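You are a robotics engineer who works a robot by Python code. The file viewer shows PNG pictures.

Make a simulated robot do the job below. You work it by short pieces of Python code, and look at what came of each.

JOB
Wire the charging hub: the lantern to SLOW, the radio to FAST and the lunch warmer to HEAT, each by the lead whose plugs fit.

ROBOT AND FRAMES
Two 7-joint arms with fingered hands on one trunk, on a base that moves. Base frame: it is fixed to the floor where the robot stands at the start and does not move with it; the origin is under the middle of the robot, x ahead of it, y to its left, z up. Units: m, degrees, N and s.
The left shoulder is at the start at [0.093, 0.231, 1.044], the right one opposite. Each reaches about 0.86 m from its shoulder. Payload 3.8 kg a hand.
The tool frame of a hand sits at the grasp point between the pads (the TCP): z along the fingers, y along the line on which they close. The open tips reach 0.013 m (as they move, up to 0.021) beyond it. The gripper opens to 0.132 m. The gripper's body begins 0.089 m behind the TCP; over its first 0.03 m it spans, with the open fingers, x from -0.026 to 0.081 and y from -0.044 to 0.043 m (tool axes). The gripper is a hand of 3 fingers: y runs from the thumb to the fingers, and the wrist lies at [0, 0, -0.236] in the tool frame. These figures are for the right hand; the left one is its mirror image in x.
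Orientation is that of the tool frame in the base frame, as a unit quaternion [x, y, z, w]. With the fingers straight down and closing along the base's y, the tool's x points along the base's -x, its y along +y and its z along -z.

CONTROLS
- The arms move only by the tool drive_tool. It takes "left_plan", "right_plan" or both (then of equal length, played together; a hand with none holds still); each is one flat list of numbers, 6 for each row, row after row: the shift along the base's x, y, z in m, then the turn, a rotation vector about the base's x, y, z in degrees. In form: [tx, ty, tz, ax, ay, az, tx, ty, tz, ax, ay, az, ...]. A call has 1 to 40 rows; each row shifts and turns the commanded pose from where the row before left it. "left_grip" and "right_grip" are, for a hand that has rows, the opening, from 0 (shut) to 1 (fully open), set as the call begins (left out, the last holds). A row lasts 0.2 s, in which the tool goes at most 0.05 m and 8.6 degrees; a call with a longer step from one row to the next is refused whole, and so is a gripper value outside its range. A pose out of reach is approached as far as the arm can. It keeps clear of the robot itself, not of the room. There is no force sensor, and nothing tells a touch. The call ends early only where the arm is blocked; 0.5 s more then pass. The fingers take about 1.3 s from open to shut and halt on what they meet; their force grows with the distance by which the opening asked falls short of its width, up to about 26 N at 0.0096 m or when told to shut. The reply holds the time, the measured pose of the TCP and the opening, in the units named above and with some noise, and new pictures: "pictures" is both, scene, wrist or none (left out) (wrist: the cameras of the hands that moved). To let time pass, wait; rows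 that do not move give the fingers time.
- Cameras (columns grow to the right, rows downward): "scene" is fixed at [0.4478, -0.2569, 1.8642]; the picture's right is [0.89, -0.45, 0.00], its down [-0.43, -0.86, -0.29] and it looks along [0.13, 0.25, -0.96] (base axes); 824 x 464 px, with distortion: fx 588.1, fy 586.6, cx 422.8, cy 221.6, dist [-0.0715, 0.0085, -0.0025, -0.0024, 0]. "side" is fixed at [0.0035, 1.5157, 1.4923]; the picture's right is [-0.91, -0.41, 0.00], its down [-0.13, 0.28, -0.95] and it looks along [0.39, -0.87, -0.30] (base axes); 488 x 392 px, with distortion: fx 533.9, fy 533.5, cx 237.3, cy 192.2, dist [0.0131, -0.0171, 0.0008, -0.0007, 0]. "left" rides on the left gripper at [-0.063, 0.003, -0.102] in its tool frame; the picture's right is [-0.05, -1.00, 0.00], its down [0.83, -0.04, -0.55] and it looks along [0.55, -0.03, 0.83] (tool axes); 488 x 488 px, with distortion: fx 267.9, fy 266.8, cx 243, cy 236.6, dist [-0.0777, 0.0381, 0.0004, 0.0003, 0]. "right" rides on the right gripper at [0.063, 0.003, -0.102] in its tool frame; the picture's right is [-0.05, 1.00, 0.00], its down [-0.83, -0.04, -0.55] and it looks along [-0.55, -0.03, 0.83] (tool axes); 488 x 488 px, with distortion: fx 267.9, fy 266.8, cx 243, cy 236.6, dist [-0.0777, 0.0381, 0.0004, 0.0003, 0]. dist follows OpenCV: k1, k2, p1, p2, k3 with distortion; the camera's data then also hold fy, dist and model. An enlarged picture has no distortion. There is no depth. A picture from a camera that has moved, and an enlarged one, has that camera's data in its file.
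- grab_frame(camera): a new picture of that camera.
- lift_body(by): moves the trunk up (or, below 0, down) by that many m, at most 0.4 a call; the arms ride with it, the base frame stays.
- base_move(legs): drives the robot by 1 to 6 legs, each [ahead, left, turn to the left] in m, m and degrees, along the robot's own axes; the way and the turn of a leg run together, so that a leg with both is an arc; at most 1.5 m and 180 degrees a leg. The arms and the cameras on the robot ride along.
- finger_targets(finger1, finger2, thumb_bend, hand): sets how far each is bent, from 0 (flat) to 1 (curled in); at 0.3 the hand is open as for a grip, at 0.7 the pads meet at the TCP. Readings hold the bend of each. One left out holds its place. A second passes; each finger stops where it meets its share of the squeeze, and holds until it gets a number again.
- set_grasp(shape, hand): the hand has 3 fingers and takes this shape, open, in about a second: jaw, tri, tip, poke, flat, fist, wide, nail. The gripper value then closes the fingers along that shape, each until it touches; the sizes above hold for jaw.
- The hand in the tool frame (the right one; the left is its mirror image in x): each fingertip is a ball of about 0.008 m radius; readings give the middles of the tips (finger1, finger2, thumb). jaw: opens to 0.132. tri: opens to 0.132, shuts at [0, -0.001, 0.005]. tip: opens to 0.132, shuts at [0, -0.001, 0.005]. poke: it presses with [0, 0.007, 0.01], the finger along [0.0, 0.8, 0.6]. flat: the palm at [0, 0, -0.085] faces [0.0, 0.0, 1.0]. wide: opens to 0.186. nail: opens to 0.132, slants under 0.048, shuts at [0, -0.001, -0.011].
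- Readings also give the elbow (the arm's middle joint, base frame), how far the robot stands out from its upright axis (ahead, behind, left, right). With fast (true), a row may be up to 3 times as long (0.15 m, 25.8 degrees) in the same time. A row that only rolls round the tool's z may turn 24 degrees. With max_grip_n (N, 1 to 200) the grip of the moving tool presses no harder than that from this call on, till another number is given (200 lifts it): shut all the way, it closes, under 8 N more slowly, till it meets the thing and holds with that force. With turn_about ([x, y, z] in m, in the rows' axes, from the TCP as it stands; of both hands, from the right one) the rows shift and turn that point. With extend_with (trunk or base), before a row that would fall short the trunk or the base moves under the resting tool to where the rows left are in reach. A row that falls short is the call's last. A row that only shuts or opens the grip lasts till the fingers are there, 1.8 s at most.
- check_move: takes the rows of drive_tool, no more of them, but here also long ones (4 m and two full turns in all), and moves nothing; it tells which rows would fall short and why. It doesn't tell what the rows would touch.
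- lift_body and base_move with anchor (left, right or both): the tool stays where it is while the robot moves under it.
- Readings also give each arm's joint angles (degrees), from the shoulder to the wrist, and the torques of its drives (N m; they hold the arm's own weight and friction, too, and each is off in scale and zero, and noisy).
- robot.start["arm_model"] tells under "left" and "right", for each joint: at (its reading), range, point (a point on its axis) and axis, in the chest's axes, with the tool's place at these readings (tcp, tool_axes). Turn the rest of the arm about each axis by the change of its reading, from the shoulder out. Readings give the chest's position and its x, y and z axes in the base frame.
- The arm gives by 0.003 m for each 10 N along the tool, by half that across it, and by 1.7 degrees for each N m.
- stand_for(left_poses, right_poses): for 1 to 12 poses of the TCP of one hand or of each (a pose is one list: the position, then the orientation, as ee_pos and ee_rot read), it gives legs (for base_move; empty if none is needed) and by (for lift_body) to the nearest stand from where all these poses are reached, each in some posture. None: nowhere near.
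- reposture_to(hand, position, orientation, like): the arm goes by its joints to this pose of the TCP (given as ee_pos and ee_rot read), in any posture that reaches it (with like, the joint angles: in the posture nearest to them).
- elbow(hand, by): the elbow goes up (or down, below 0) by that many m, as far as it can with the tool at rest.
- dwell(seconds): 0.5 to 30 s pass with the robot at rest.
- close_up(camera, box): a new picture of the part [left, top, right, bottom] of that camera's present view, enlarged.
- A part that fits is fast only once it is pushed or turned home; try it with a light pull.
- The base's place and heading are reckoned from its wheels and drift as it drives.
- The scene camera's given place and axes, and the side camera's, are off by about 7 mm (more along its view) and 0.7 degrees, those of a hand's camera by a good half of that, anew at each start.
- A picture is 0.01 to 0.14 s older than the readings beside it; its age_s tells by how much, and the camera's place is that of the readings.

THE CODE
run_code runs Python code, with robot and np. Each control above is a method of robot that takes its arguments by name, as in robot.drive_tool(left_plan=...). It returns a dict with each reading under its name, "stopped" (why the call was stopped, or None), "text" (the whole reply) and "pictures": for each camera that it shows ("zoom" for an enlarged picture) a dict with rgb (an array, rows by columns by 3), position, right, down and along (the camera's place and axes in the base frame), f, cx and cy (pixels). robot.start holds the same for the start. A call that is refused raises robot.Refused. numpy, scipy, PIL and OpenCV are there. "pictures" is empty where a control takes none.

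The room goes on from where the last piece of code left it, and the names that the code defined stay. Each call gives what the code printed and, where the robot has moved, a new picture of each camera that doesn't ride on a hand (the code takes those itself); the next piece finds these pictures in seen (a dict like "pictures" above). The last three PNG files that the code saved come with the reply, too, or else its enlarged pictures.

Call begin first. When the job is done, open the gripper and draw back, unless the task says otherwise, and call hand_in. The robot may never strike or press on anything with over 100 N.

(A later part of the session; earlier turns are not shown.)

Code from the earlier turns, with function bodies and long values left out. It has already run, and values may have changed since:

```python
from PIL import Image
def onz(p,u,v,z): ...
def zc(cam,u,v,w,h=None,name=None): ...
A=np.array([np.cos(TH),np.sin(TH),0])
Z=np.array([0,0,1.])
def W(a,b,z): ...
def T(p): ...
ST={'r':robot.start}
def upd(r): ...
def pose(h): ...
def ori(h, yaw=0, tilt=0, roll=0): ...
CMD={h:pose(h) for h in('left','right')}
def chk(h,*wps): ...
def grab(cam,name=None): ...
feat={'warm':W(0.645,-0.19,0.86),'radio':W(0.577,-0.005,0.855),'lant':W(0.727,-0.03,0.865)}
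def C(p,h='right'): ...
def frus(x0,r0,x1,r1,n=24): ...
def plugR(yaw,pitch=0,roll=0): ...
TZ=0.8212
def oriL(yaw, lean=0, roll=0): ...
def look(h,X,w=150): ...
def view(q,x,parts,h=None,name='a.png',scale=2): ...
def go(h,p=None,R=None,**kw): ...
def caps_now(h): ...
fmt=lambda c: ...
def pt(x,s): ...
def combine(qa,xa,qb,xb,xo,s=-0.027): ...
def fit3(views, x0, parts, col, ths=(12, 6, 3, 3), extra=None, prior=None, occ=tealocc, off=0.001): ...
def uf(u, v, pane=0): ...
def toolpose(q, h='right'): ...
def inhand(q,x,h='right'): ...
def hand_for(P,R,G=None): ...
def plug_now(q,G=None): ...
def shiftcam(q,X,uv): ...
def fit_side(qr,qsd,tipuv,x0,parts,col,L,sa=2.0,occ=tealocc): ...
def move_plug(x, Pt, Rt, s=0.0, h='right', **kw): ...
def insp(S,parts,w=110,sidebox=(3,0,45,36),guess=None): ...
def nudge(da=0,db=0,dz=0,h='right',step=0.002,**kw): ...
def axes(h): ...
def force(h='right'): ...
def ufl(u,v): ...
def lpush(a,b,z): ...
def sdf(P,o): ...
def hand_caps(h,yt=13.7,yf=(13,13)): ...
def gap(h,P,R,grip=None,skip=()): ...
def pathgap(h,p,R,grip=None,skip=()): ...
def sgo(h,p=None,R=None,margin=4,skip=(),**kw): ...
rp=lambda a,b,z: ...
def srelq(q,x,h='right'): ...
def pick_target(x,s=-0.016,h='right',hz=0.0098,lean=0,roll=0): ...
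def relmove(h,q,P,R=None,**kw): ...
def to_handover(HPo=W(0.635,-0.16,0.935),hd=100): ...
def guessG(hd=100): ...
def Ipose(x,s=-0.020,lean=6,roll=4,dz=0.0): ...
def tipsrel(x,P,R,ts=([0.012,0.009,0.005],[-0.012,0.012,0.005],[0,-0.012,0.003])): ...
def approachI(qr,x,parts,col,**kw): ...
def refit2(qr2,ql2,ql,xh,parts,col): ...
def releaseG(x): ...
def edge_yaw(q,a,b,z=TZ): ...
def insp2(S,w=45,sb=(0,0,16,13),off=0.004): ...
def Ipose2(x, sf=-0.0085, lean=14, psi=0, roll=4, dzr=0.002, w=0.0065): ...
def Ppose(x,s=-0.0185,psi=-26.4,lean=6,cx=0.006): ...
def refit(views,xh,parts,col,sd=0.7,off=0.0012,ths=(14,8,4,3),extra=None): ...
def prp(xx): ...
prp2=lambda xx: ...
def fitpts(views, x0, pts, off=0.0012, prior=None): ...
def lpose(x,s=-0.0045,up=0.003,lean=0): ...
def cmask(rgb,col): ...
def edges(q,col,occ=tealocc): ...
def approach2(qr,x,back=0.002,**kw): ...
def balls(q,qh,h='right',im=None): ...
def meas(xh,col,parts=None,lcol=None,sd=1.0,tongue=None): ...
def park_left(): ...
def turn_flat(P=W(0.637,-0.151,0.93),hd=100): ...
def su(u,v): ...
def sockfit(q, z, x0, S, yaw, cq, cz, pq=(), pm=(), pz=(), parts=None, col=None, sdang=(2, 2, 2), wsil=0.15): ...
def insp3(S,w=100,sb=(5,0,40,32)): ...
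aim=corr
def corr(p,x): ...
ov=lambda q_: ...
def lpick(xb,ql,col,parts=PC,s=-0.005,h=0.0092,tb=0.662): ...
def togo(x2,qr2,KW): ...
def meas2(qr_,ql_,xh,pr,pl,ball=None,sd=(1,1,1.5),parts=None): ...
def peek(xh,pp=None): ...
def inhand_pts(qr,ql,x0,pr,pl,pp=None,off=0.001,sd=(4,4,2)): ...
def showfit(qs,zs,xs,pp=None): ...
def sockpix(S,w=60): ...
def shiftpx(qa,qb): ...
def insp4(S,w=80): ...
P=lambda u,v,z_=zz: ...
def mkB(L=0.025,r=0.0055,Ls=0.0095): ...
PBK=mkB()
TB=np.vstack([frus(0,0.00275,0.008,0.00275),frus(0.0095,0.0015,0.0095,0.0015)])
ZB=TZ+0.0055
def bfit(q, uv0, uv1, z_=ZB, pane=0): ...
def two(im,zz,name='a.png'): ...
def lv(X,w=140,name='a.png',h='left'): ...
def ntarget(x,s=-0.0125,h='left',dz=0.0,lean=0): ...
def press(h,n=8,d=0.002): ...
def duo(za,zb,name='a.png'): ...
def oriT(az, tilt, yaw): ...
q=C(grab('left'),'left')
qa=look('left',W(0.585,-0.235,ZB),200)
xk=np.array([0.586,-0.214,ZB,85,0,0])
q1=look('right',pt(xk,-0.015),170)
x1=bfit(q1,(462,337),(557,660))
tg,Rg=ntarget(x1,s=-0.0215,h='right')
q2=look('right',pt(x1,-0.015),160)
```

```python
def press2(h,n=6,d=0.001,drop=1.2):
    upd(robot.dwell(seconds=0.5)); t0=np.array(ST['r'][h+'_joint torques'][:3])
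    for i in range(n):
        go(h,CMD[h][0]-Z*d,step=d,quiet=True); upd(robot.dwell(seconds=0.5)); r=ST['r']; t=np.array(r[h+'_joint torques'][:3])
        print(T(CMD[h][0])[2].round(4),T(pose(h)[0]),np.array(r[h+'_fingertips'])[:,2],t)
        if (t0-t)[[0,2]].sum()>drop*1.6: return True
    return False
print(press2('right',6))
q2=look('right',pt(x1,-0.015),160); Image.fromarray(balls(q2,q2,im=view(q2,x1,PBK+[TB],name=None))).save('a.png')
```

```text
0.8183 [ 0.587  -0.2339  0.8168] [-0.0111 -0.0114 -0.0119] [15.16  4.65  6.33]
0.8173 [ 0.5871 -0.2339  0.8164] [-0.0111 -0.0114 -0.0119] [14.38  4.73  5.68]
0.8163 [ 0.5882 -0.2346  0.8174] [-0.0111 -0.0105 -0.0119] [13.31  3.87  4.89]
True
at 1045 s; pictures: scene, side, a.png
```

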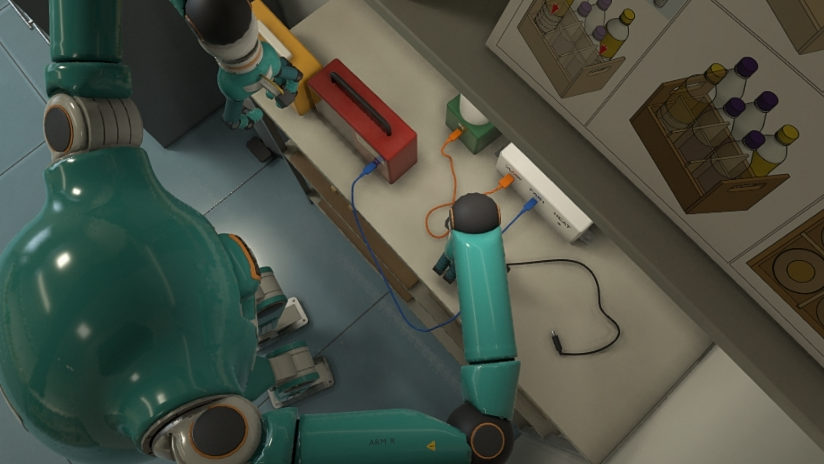

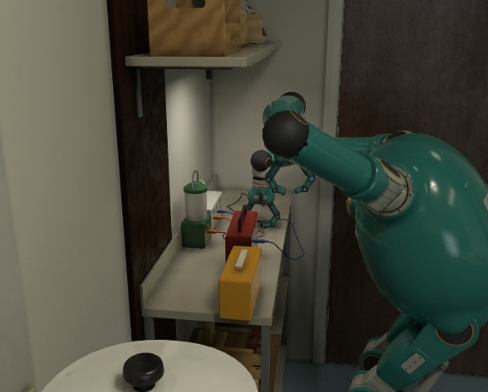

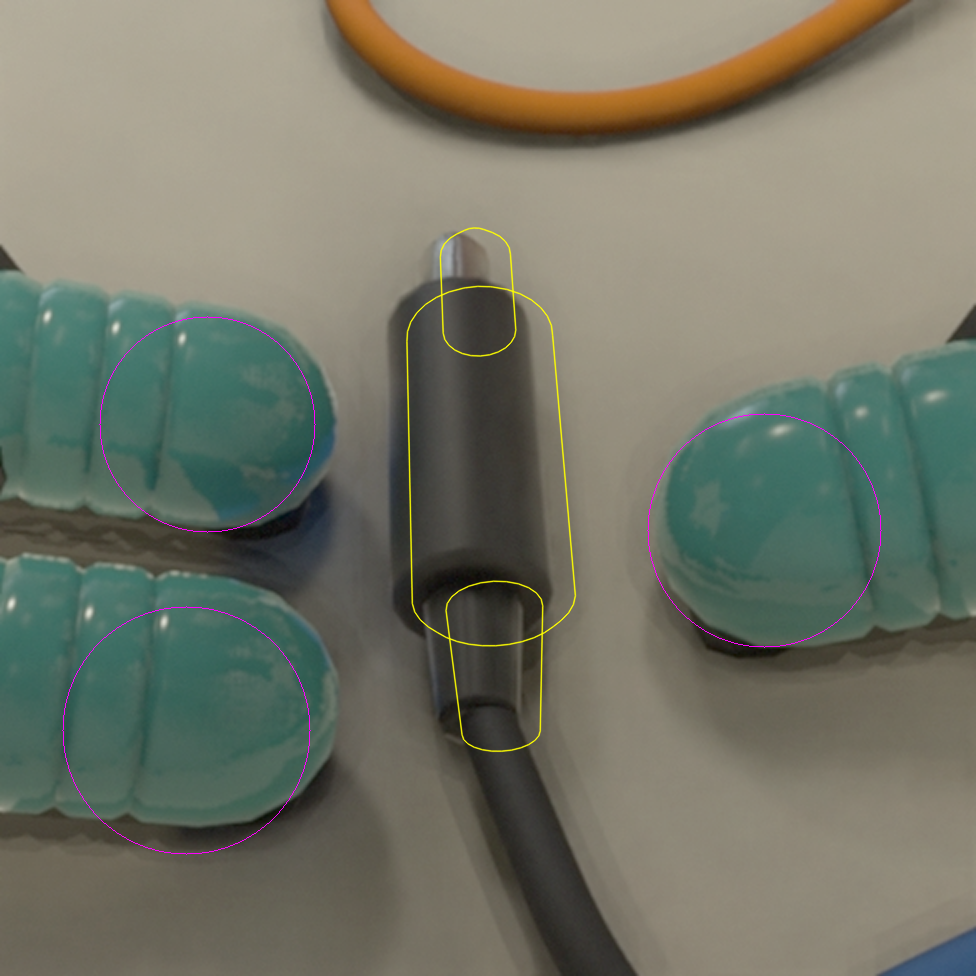

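```python
go('right',grip=0,max_grip_n=5,quiet=True)
q3=look('right',pt(x1,-0.015),160); print(ST['r']['right_fingertips'])
go('right',CMD['right'][0]+Z*0.016,step=0.008,quiet=True)
go('right',grip=0,max_grip_n=12,quiet=True); upd(robot.dwell(seconds=1))
q4=look('right',pt(x1,-0.015)+Z*0.014,160); print(ST['r']['right_fingertips'])
Image.fromarray(np.hstack([view(q3,None,None,name=None),view(q4,None,None,name=None)])).save('a.png')
```

```text
[[0.0112, 0.0104, -0.0105], [-0.0121, 0.0131, -0.0115], [-0.0006, -0.0142, -0.0119]]
[[0.0129, 0.0081, -0.0117], [-0.0125, 0.0099, -0.0115], [0.0004, -0.0115, -0.0116]]
at 1048 s; pictures: scene, side, a.png
```

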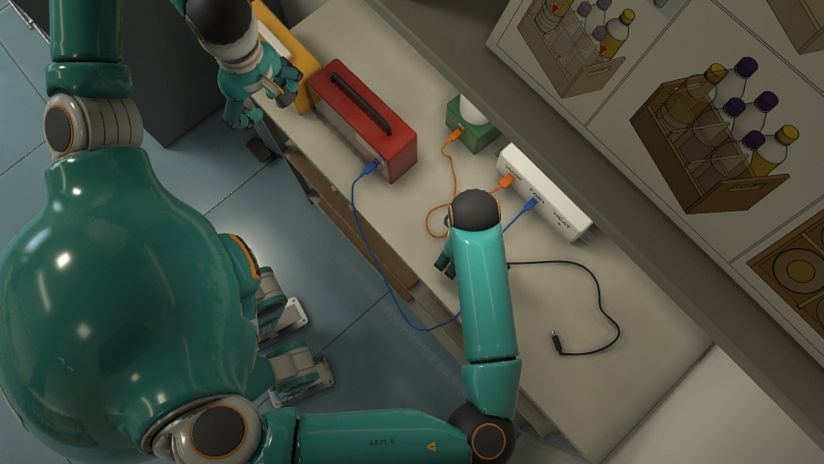

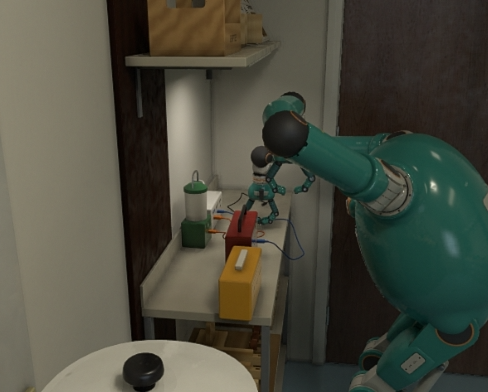

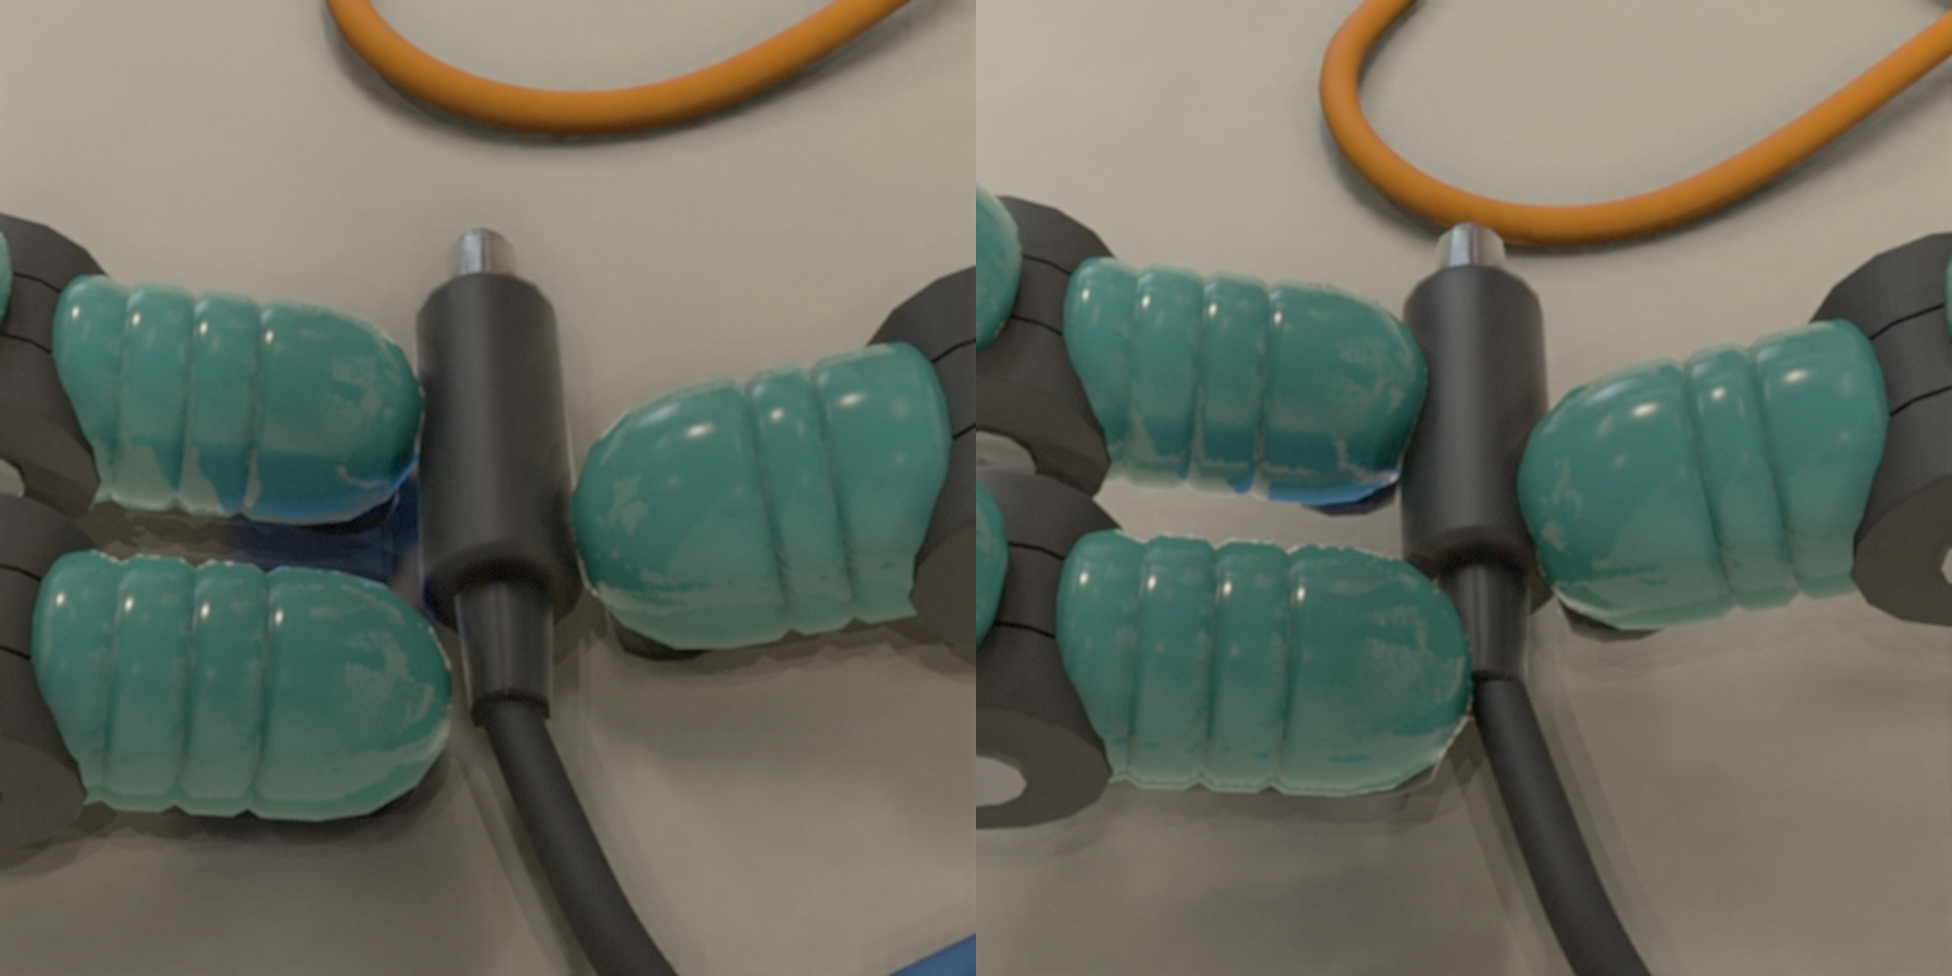

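```python
Rt=np.diag([-1,1,-1.])   # plug axes in the tool frame
GH=(np.array([-0.023,0.0,-0.006]),Rt)
S=feat['heat']; print(T(S))
sgo('right',*hand_for(W(0.60,-0.24,0.885),plugR(85,0,0)),step=0.008,quiet=True,skip=('table',))
sgo('right',*hand_for(W(0.66,-0.30,0.885),plugR(40,0,0)),step=0.010,dstep=4,quiet=True)
sgo('right',*hand_for(W(0.70,-0.31,0.875),plugR(0,0,0)),step=0.008,dstep=4,quiet=True)
sgo('right',*hand_for(S-A*0.028,plugR(0,0,0)),step=0.004)
q,z=insp3(S,w=140,sb=(8,0,32,26)); print(plug_now(q))
zb=zc('scene',540,280,320,180); Image.fromarray(zb['rgb']).save('b.png')
```

```text
[ 0.7415 -0.3104  0.8628]
right T [ 0.6924 -0.3128  0.8563] err mm [ 2.  -2.4 -0.5] rot err [-0.3  0.5  0.4] open 0.004 J [99.8, 43.9, -60.1, 66.1, 80.8, -96.0, -63.0] elbow [ 0.417 -0.422  1.069] stopped None
[-0.5 -0.8]
[  0.7139  -0.3114   0.8615   0.445   -0.488  359.8436]
at 1057 s; pictures: scene, side, a.png, b.png
```

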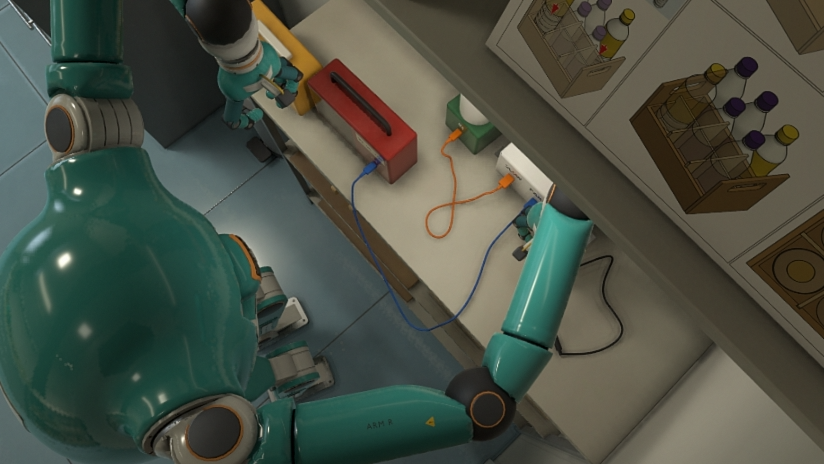

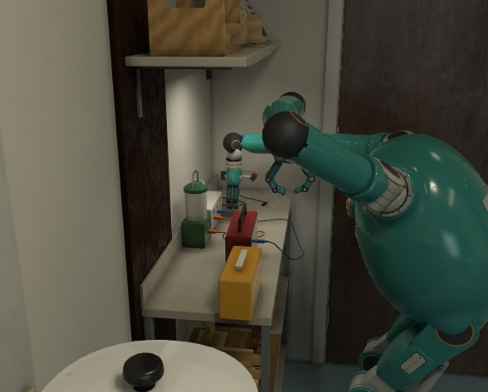

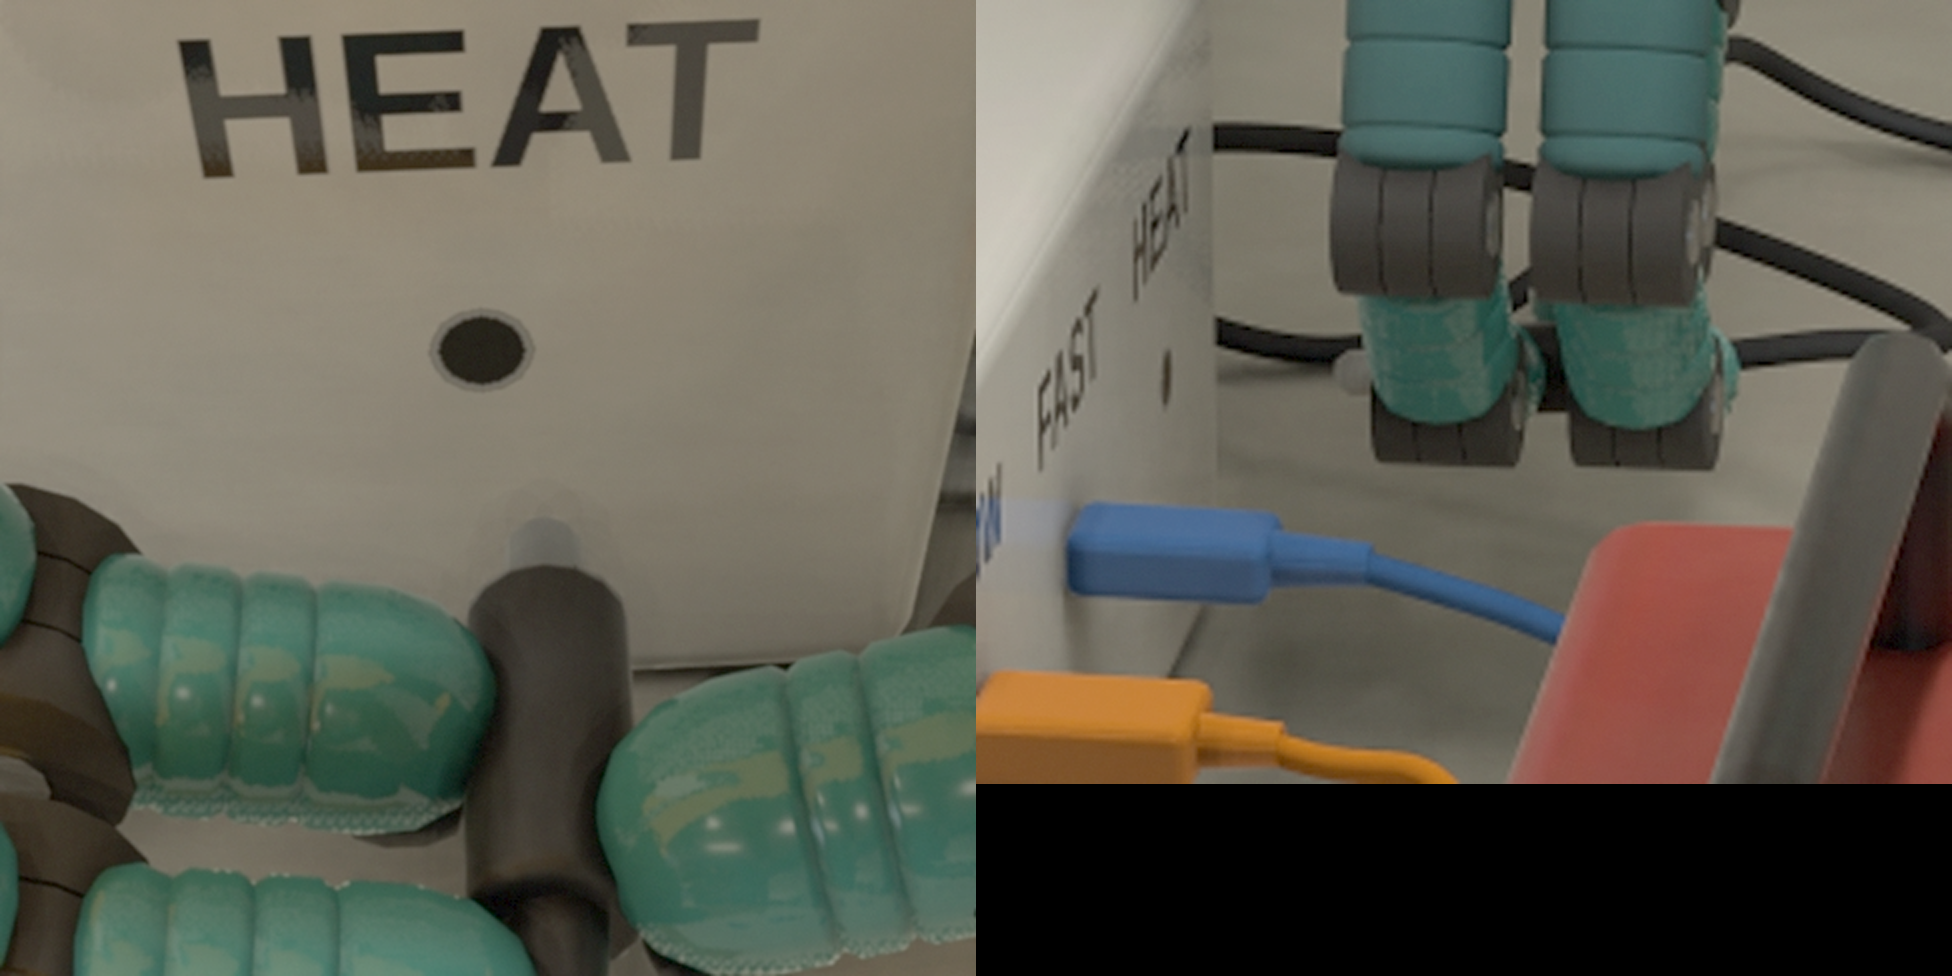

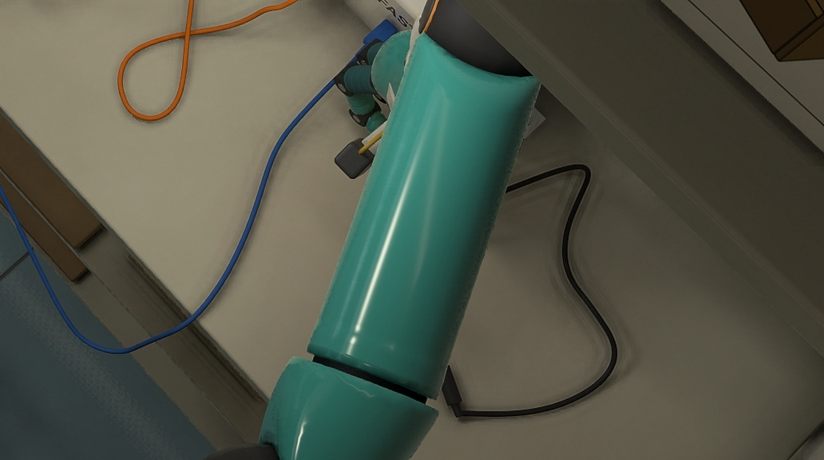

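```python
TL=0.0095
GH=(np.array([-0.023,0.0,-0.006]),np.diag([-1,-1,1.]))
x=plug_now(q); print(x)
xs,qs,zs=sockfit(q,z,x,S,0,(482,350),(1166,377),pq=[((9.3,0,-1.5),(545,517)),((-0.5,0,-5.3),(548,565)),((-25,0,-3.25),(553,897))],pz=[((9.5,0,0),(1334,372)),((None,0,0),(1550,368))],sdang=(4,4,0.3))
showfit(qs,zs,xs,PBK+[TB])
```

```text
[  0.7139  -0.3114   0.8615   0.445   -0.488  179.8436]
res [-0.2  1.5  0.7 -3.  -0.4  2.1  1.3 -1.4 -1.8 -0.5 -0.7  0.1]
pose [  0.7121  -0.3141   0.864   -1.532   -3.1098 179.868 ] tip rel socket (in,left,up) mm [-19.89  -4.02   0.72] sd [0.16 0.08 0.16 0.28 0.37 0.3 ]
at 1057 s; pictures: a.png
```

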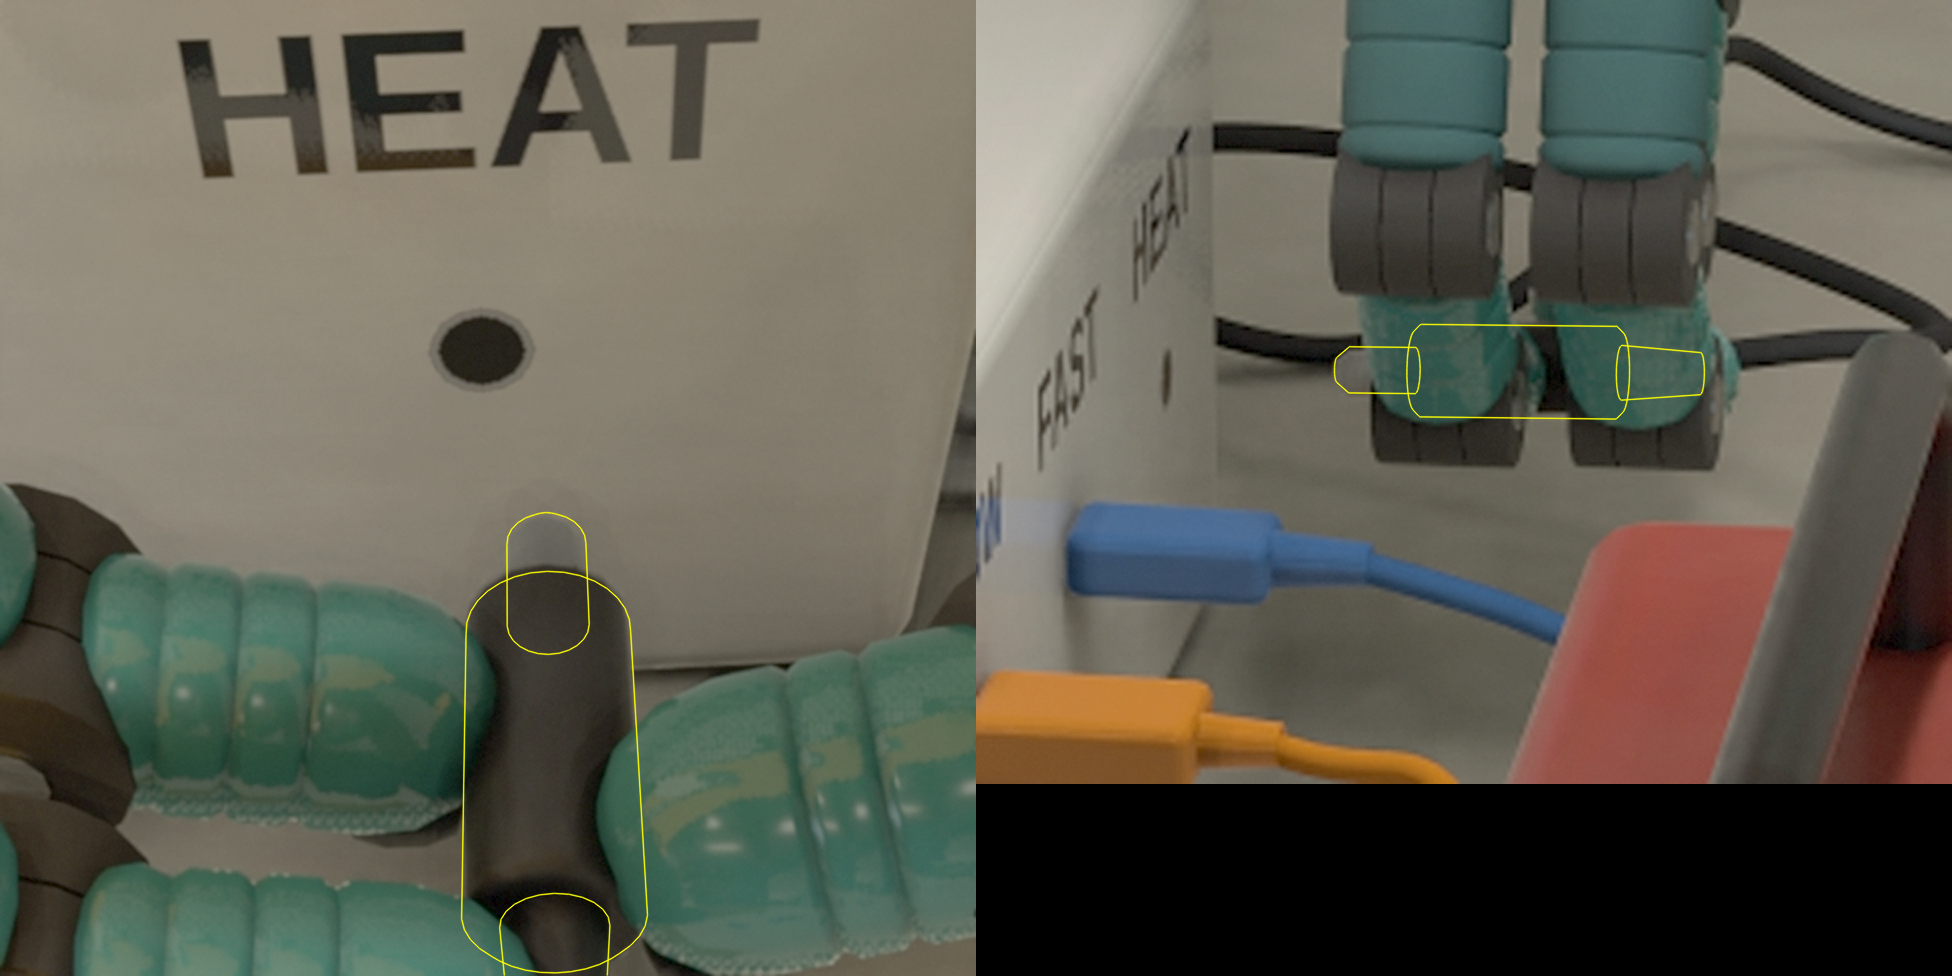

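```python
TB=np.vstack([frus(0,0.0025,0.0078,0.0025),frus(0.0092,0.0013,0.0092,0.0013)]); TL=0.0092
tip=pt(xs,0.0095); xs[4]=-4.6; xs[:3]=T(tip-plugR(*xs[3:6])[:,0]*TL)
p_,R_=toolpose(q); GH=(GH[0],R_.T@plugR(*xs[3:6]))
aim(xs,S,0,6.0)
q,z=insp3(S,w=90,sb=(6,0,26,21)); x=plug_now(q); print(x)
```

```text
[-0.1 -1. ]
[  0.7292  -0.308    0.8599  -0.3761   0.0406 180.308 ]
at 1059 s; pictures: scene, side, a.png
```

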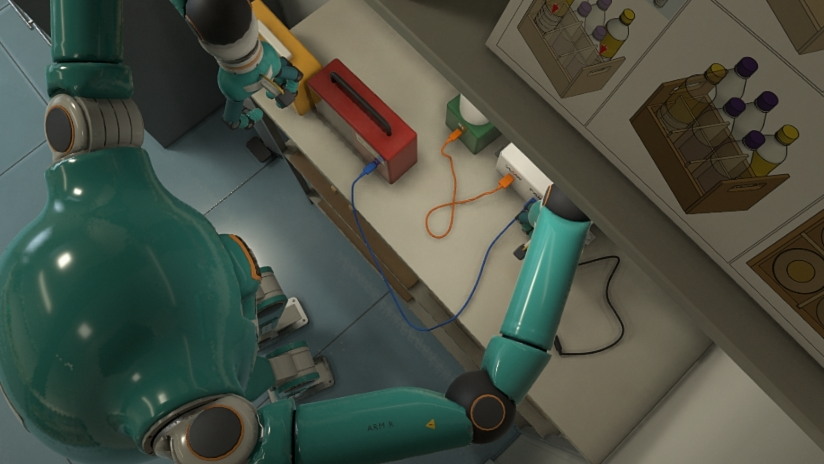

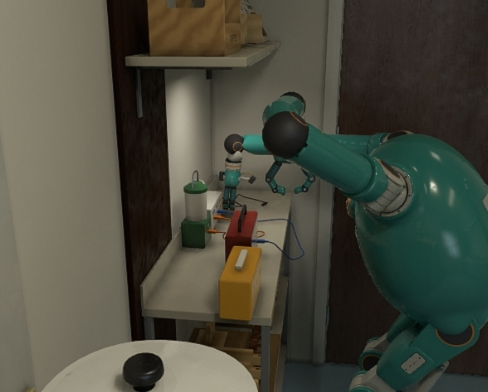

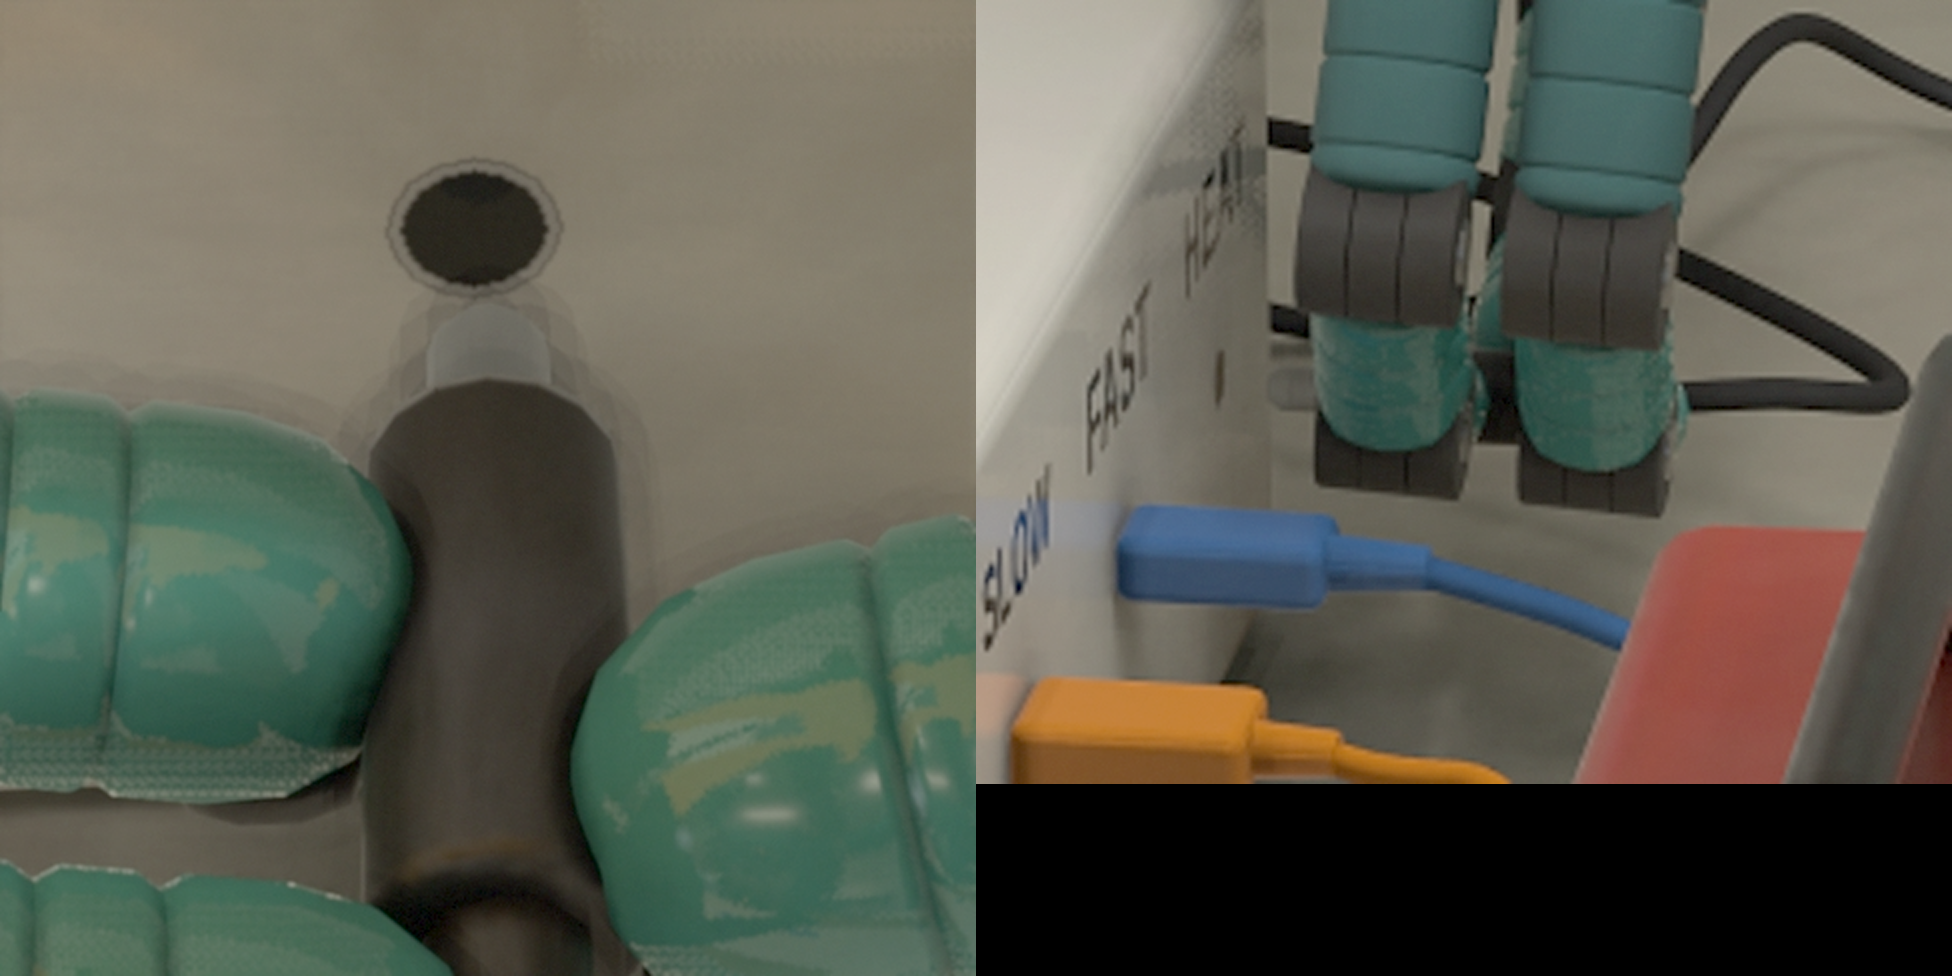

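```python
nudge(da=4.5,db=0.4,dz=1.1)
q,z=insp3(S,w=90,sb=(6,0,26,21))
```

```text
[-0.2 -0.8]
at 1061 s; pictures: scene, side, a.png
```

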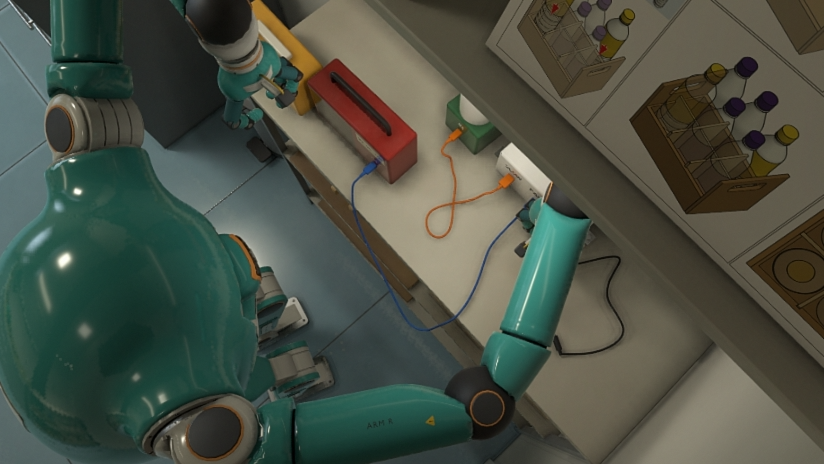

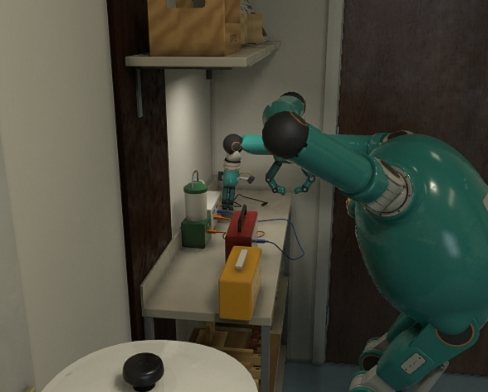

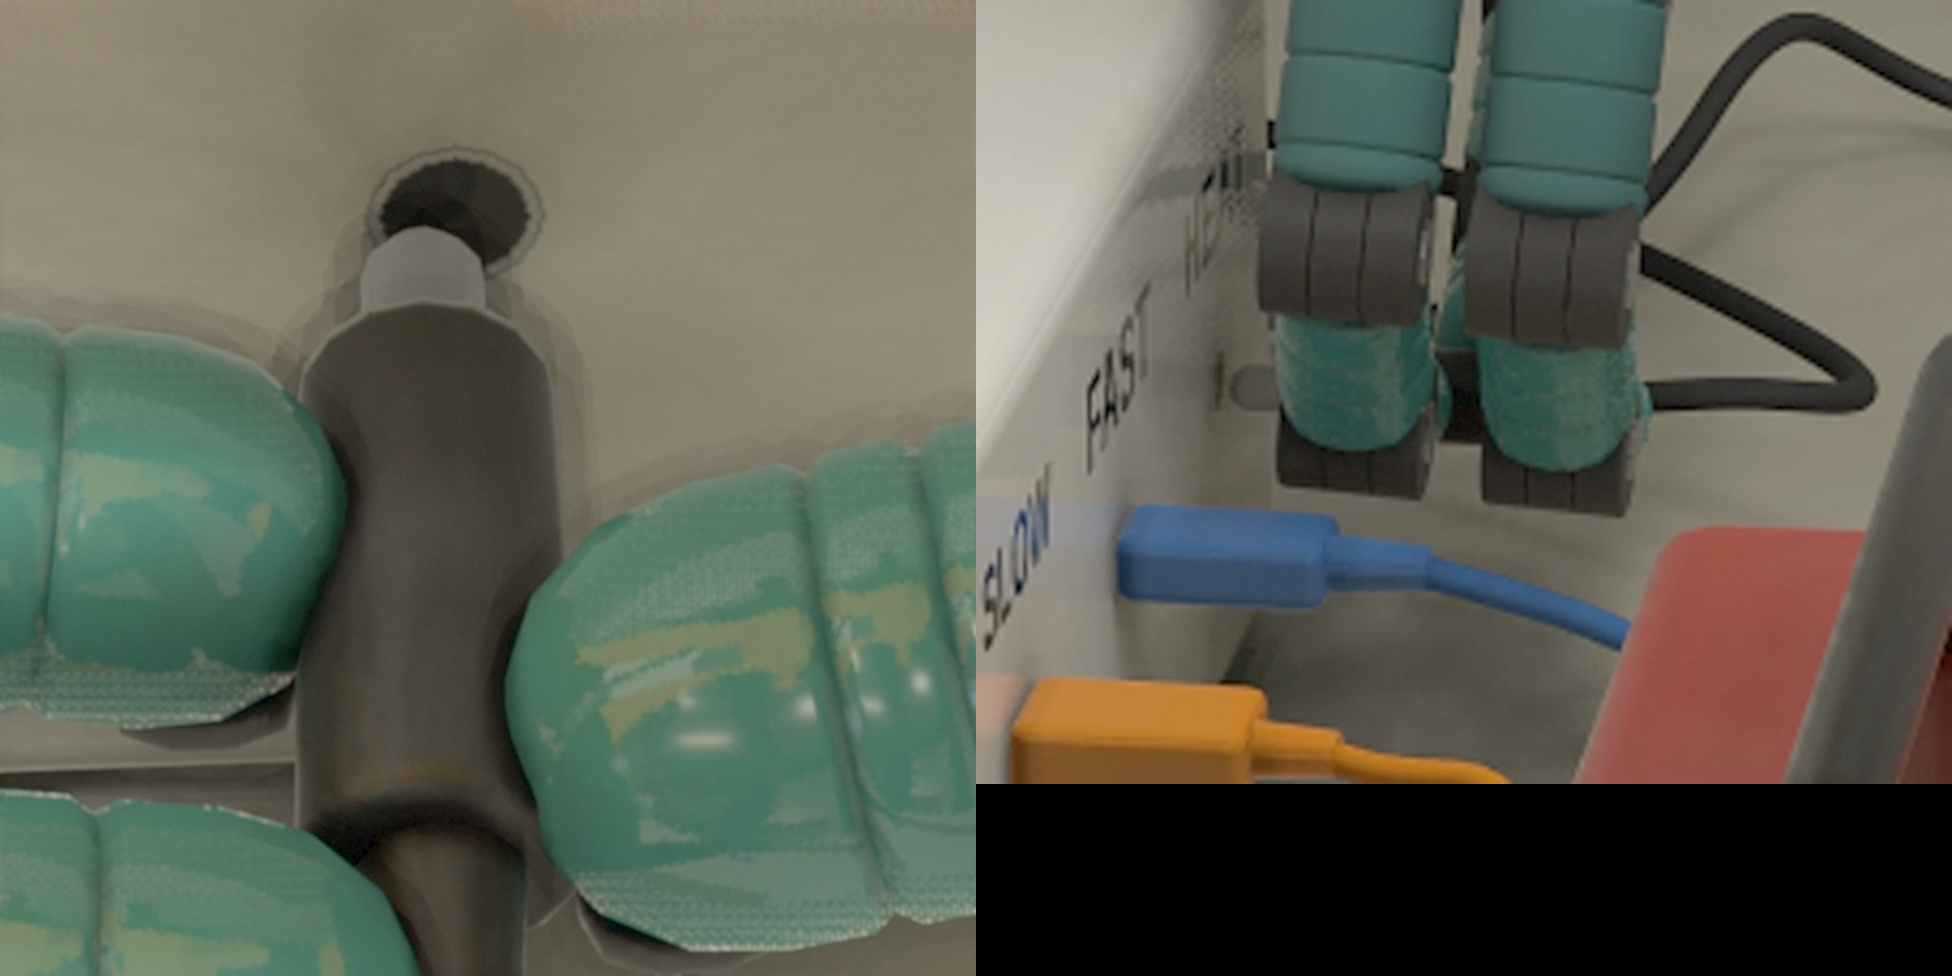

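```python
nudge(da=0.3,db=-1.2,dz=0.6)
q,z=insp3(S,w=90,sb=(6,0,26,21))
```

```text
[-0.1 -0.6]
at 1062 s; pictures: scene, side, a.png
```

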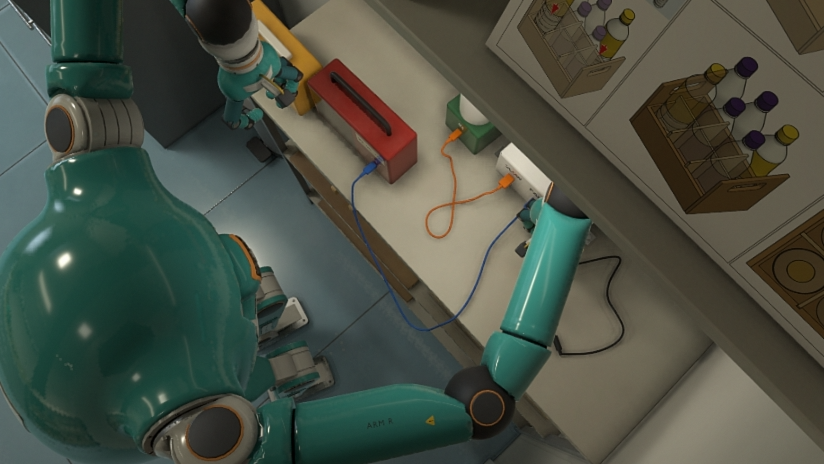

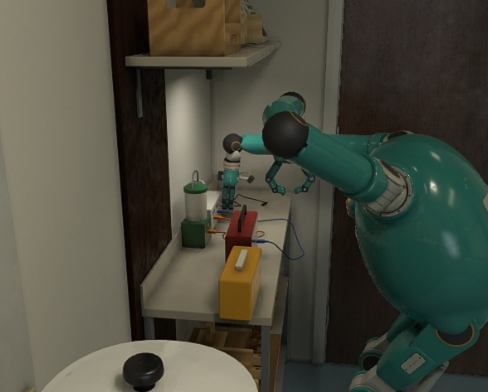

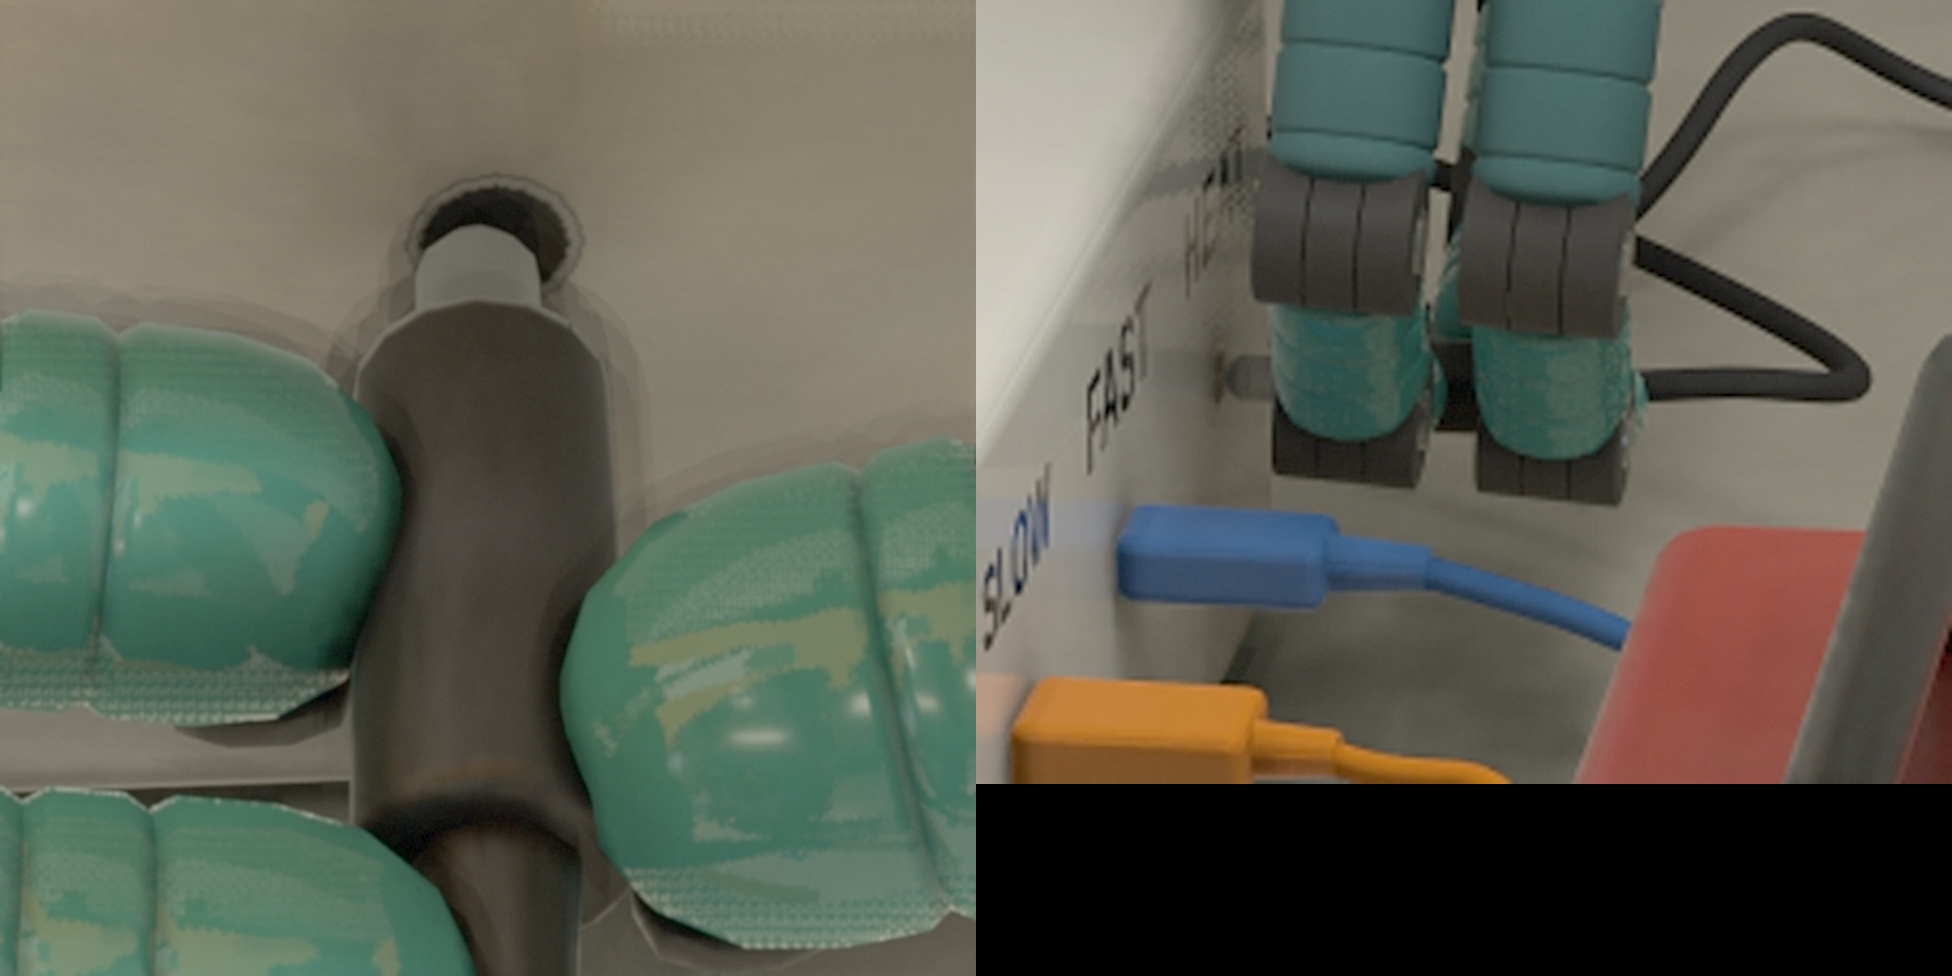

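```python
nudge(da=0.2,db=-0.8,dz=-0.2)
nudge(da=1.5)
q,z=insp3(S,w=90,sb=(6,0,26,21))
```

```text
[ 1.  -0.6]
at 1063 s; pictures: scene, side, a.png
```

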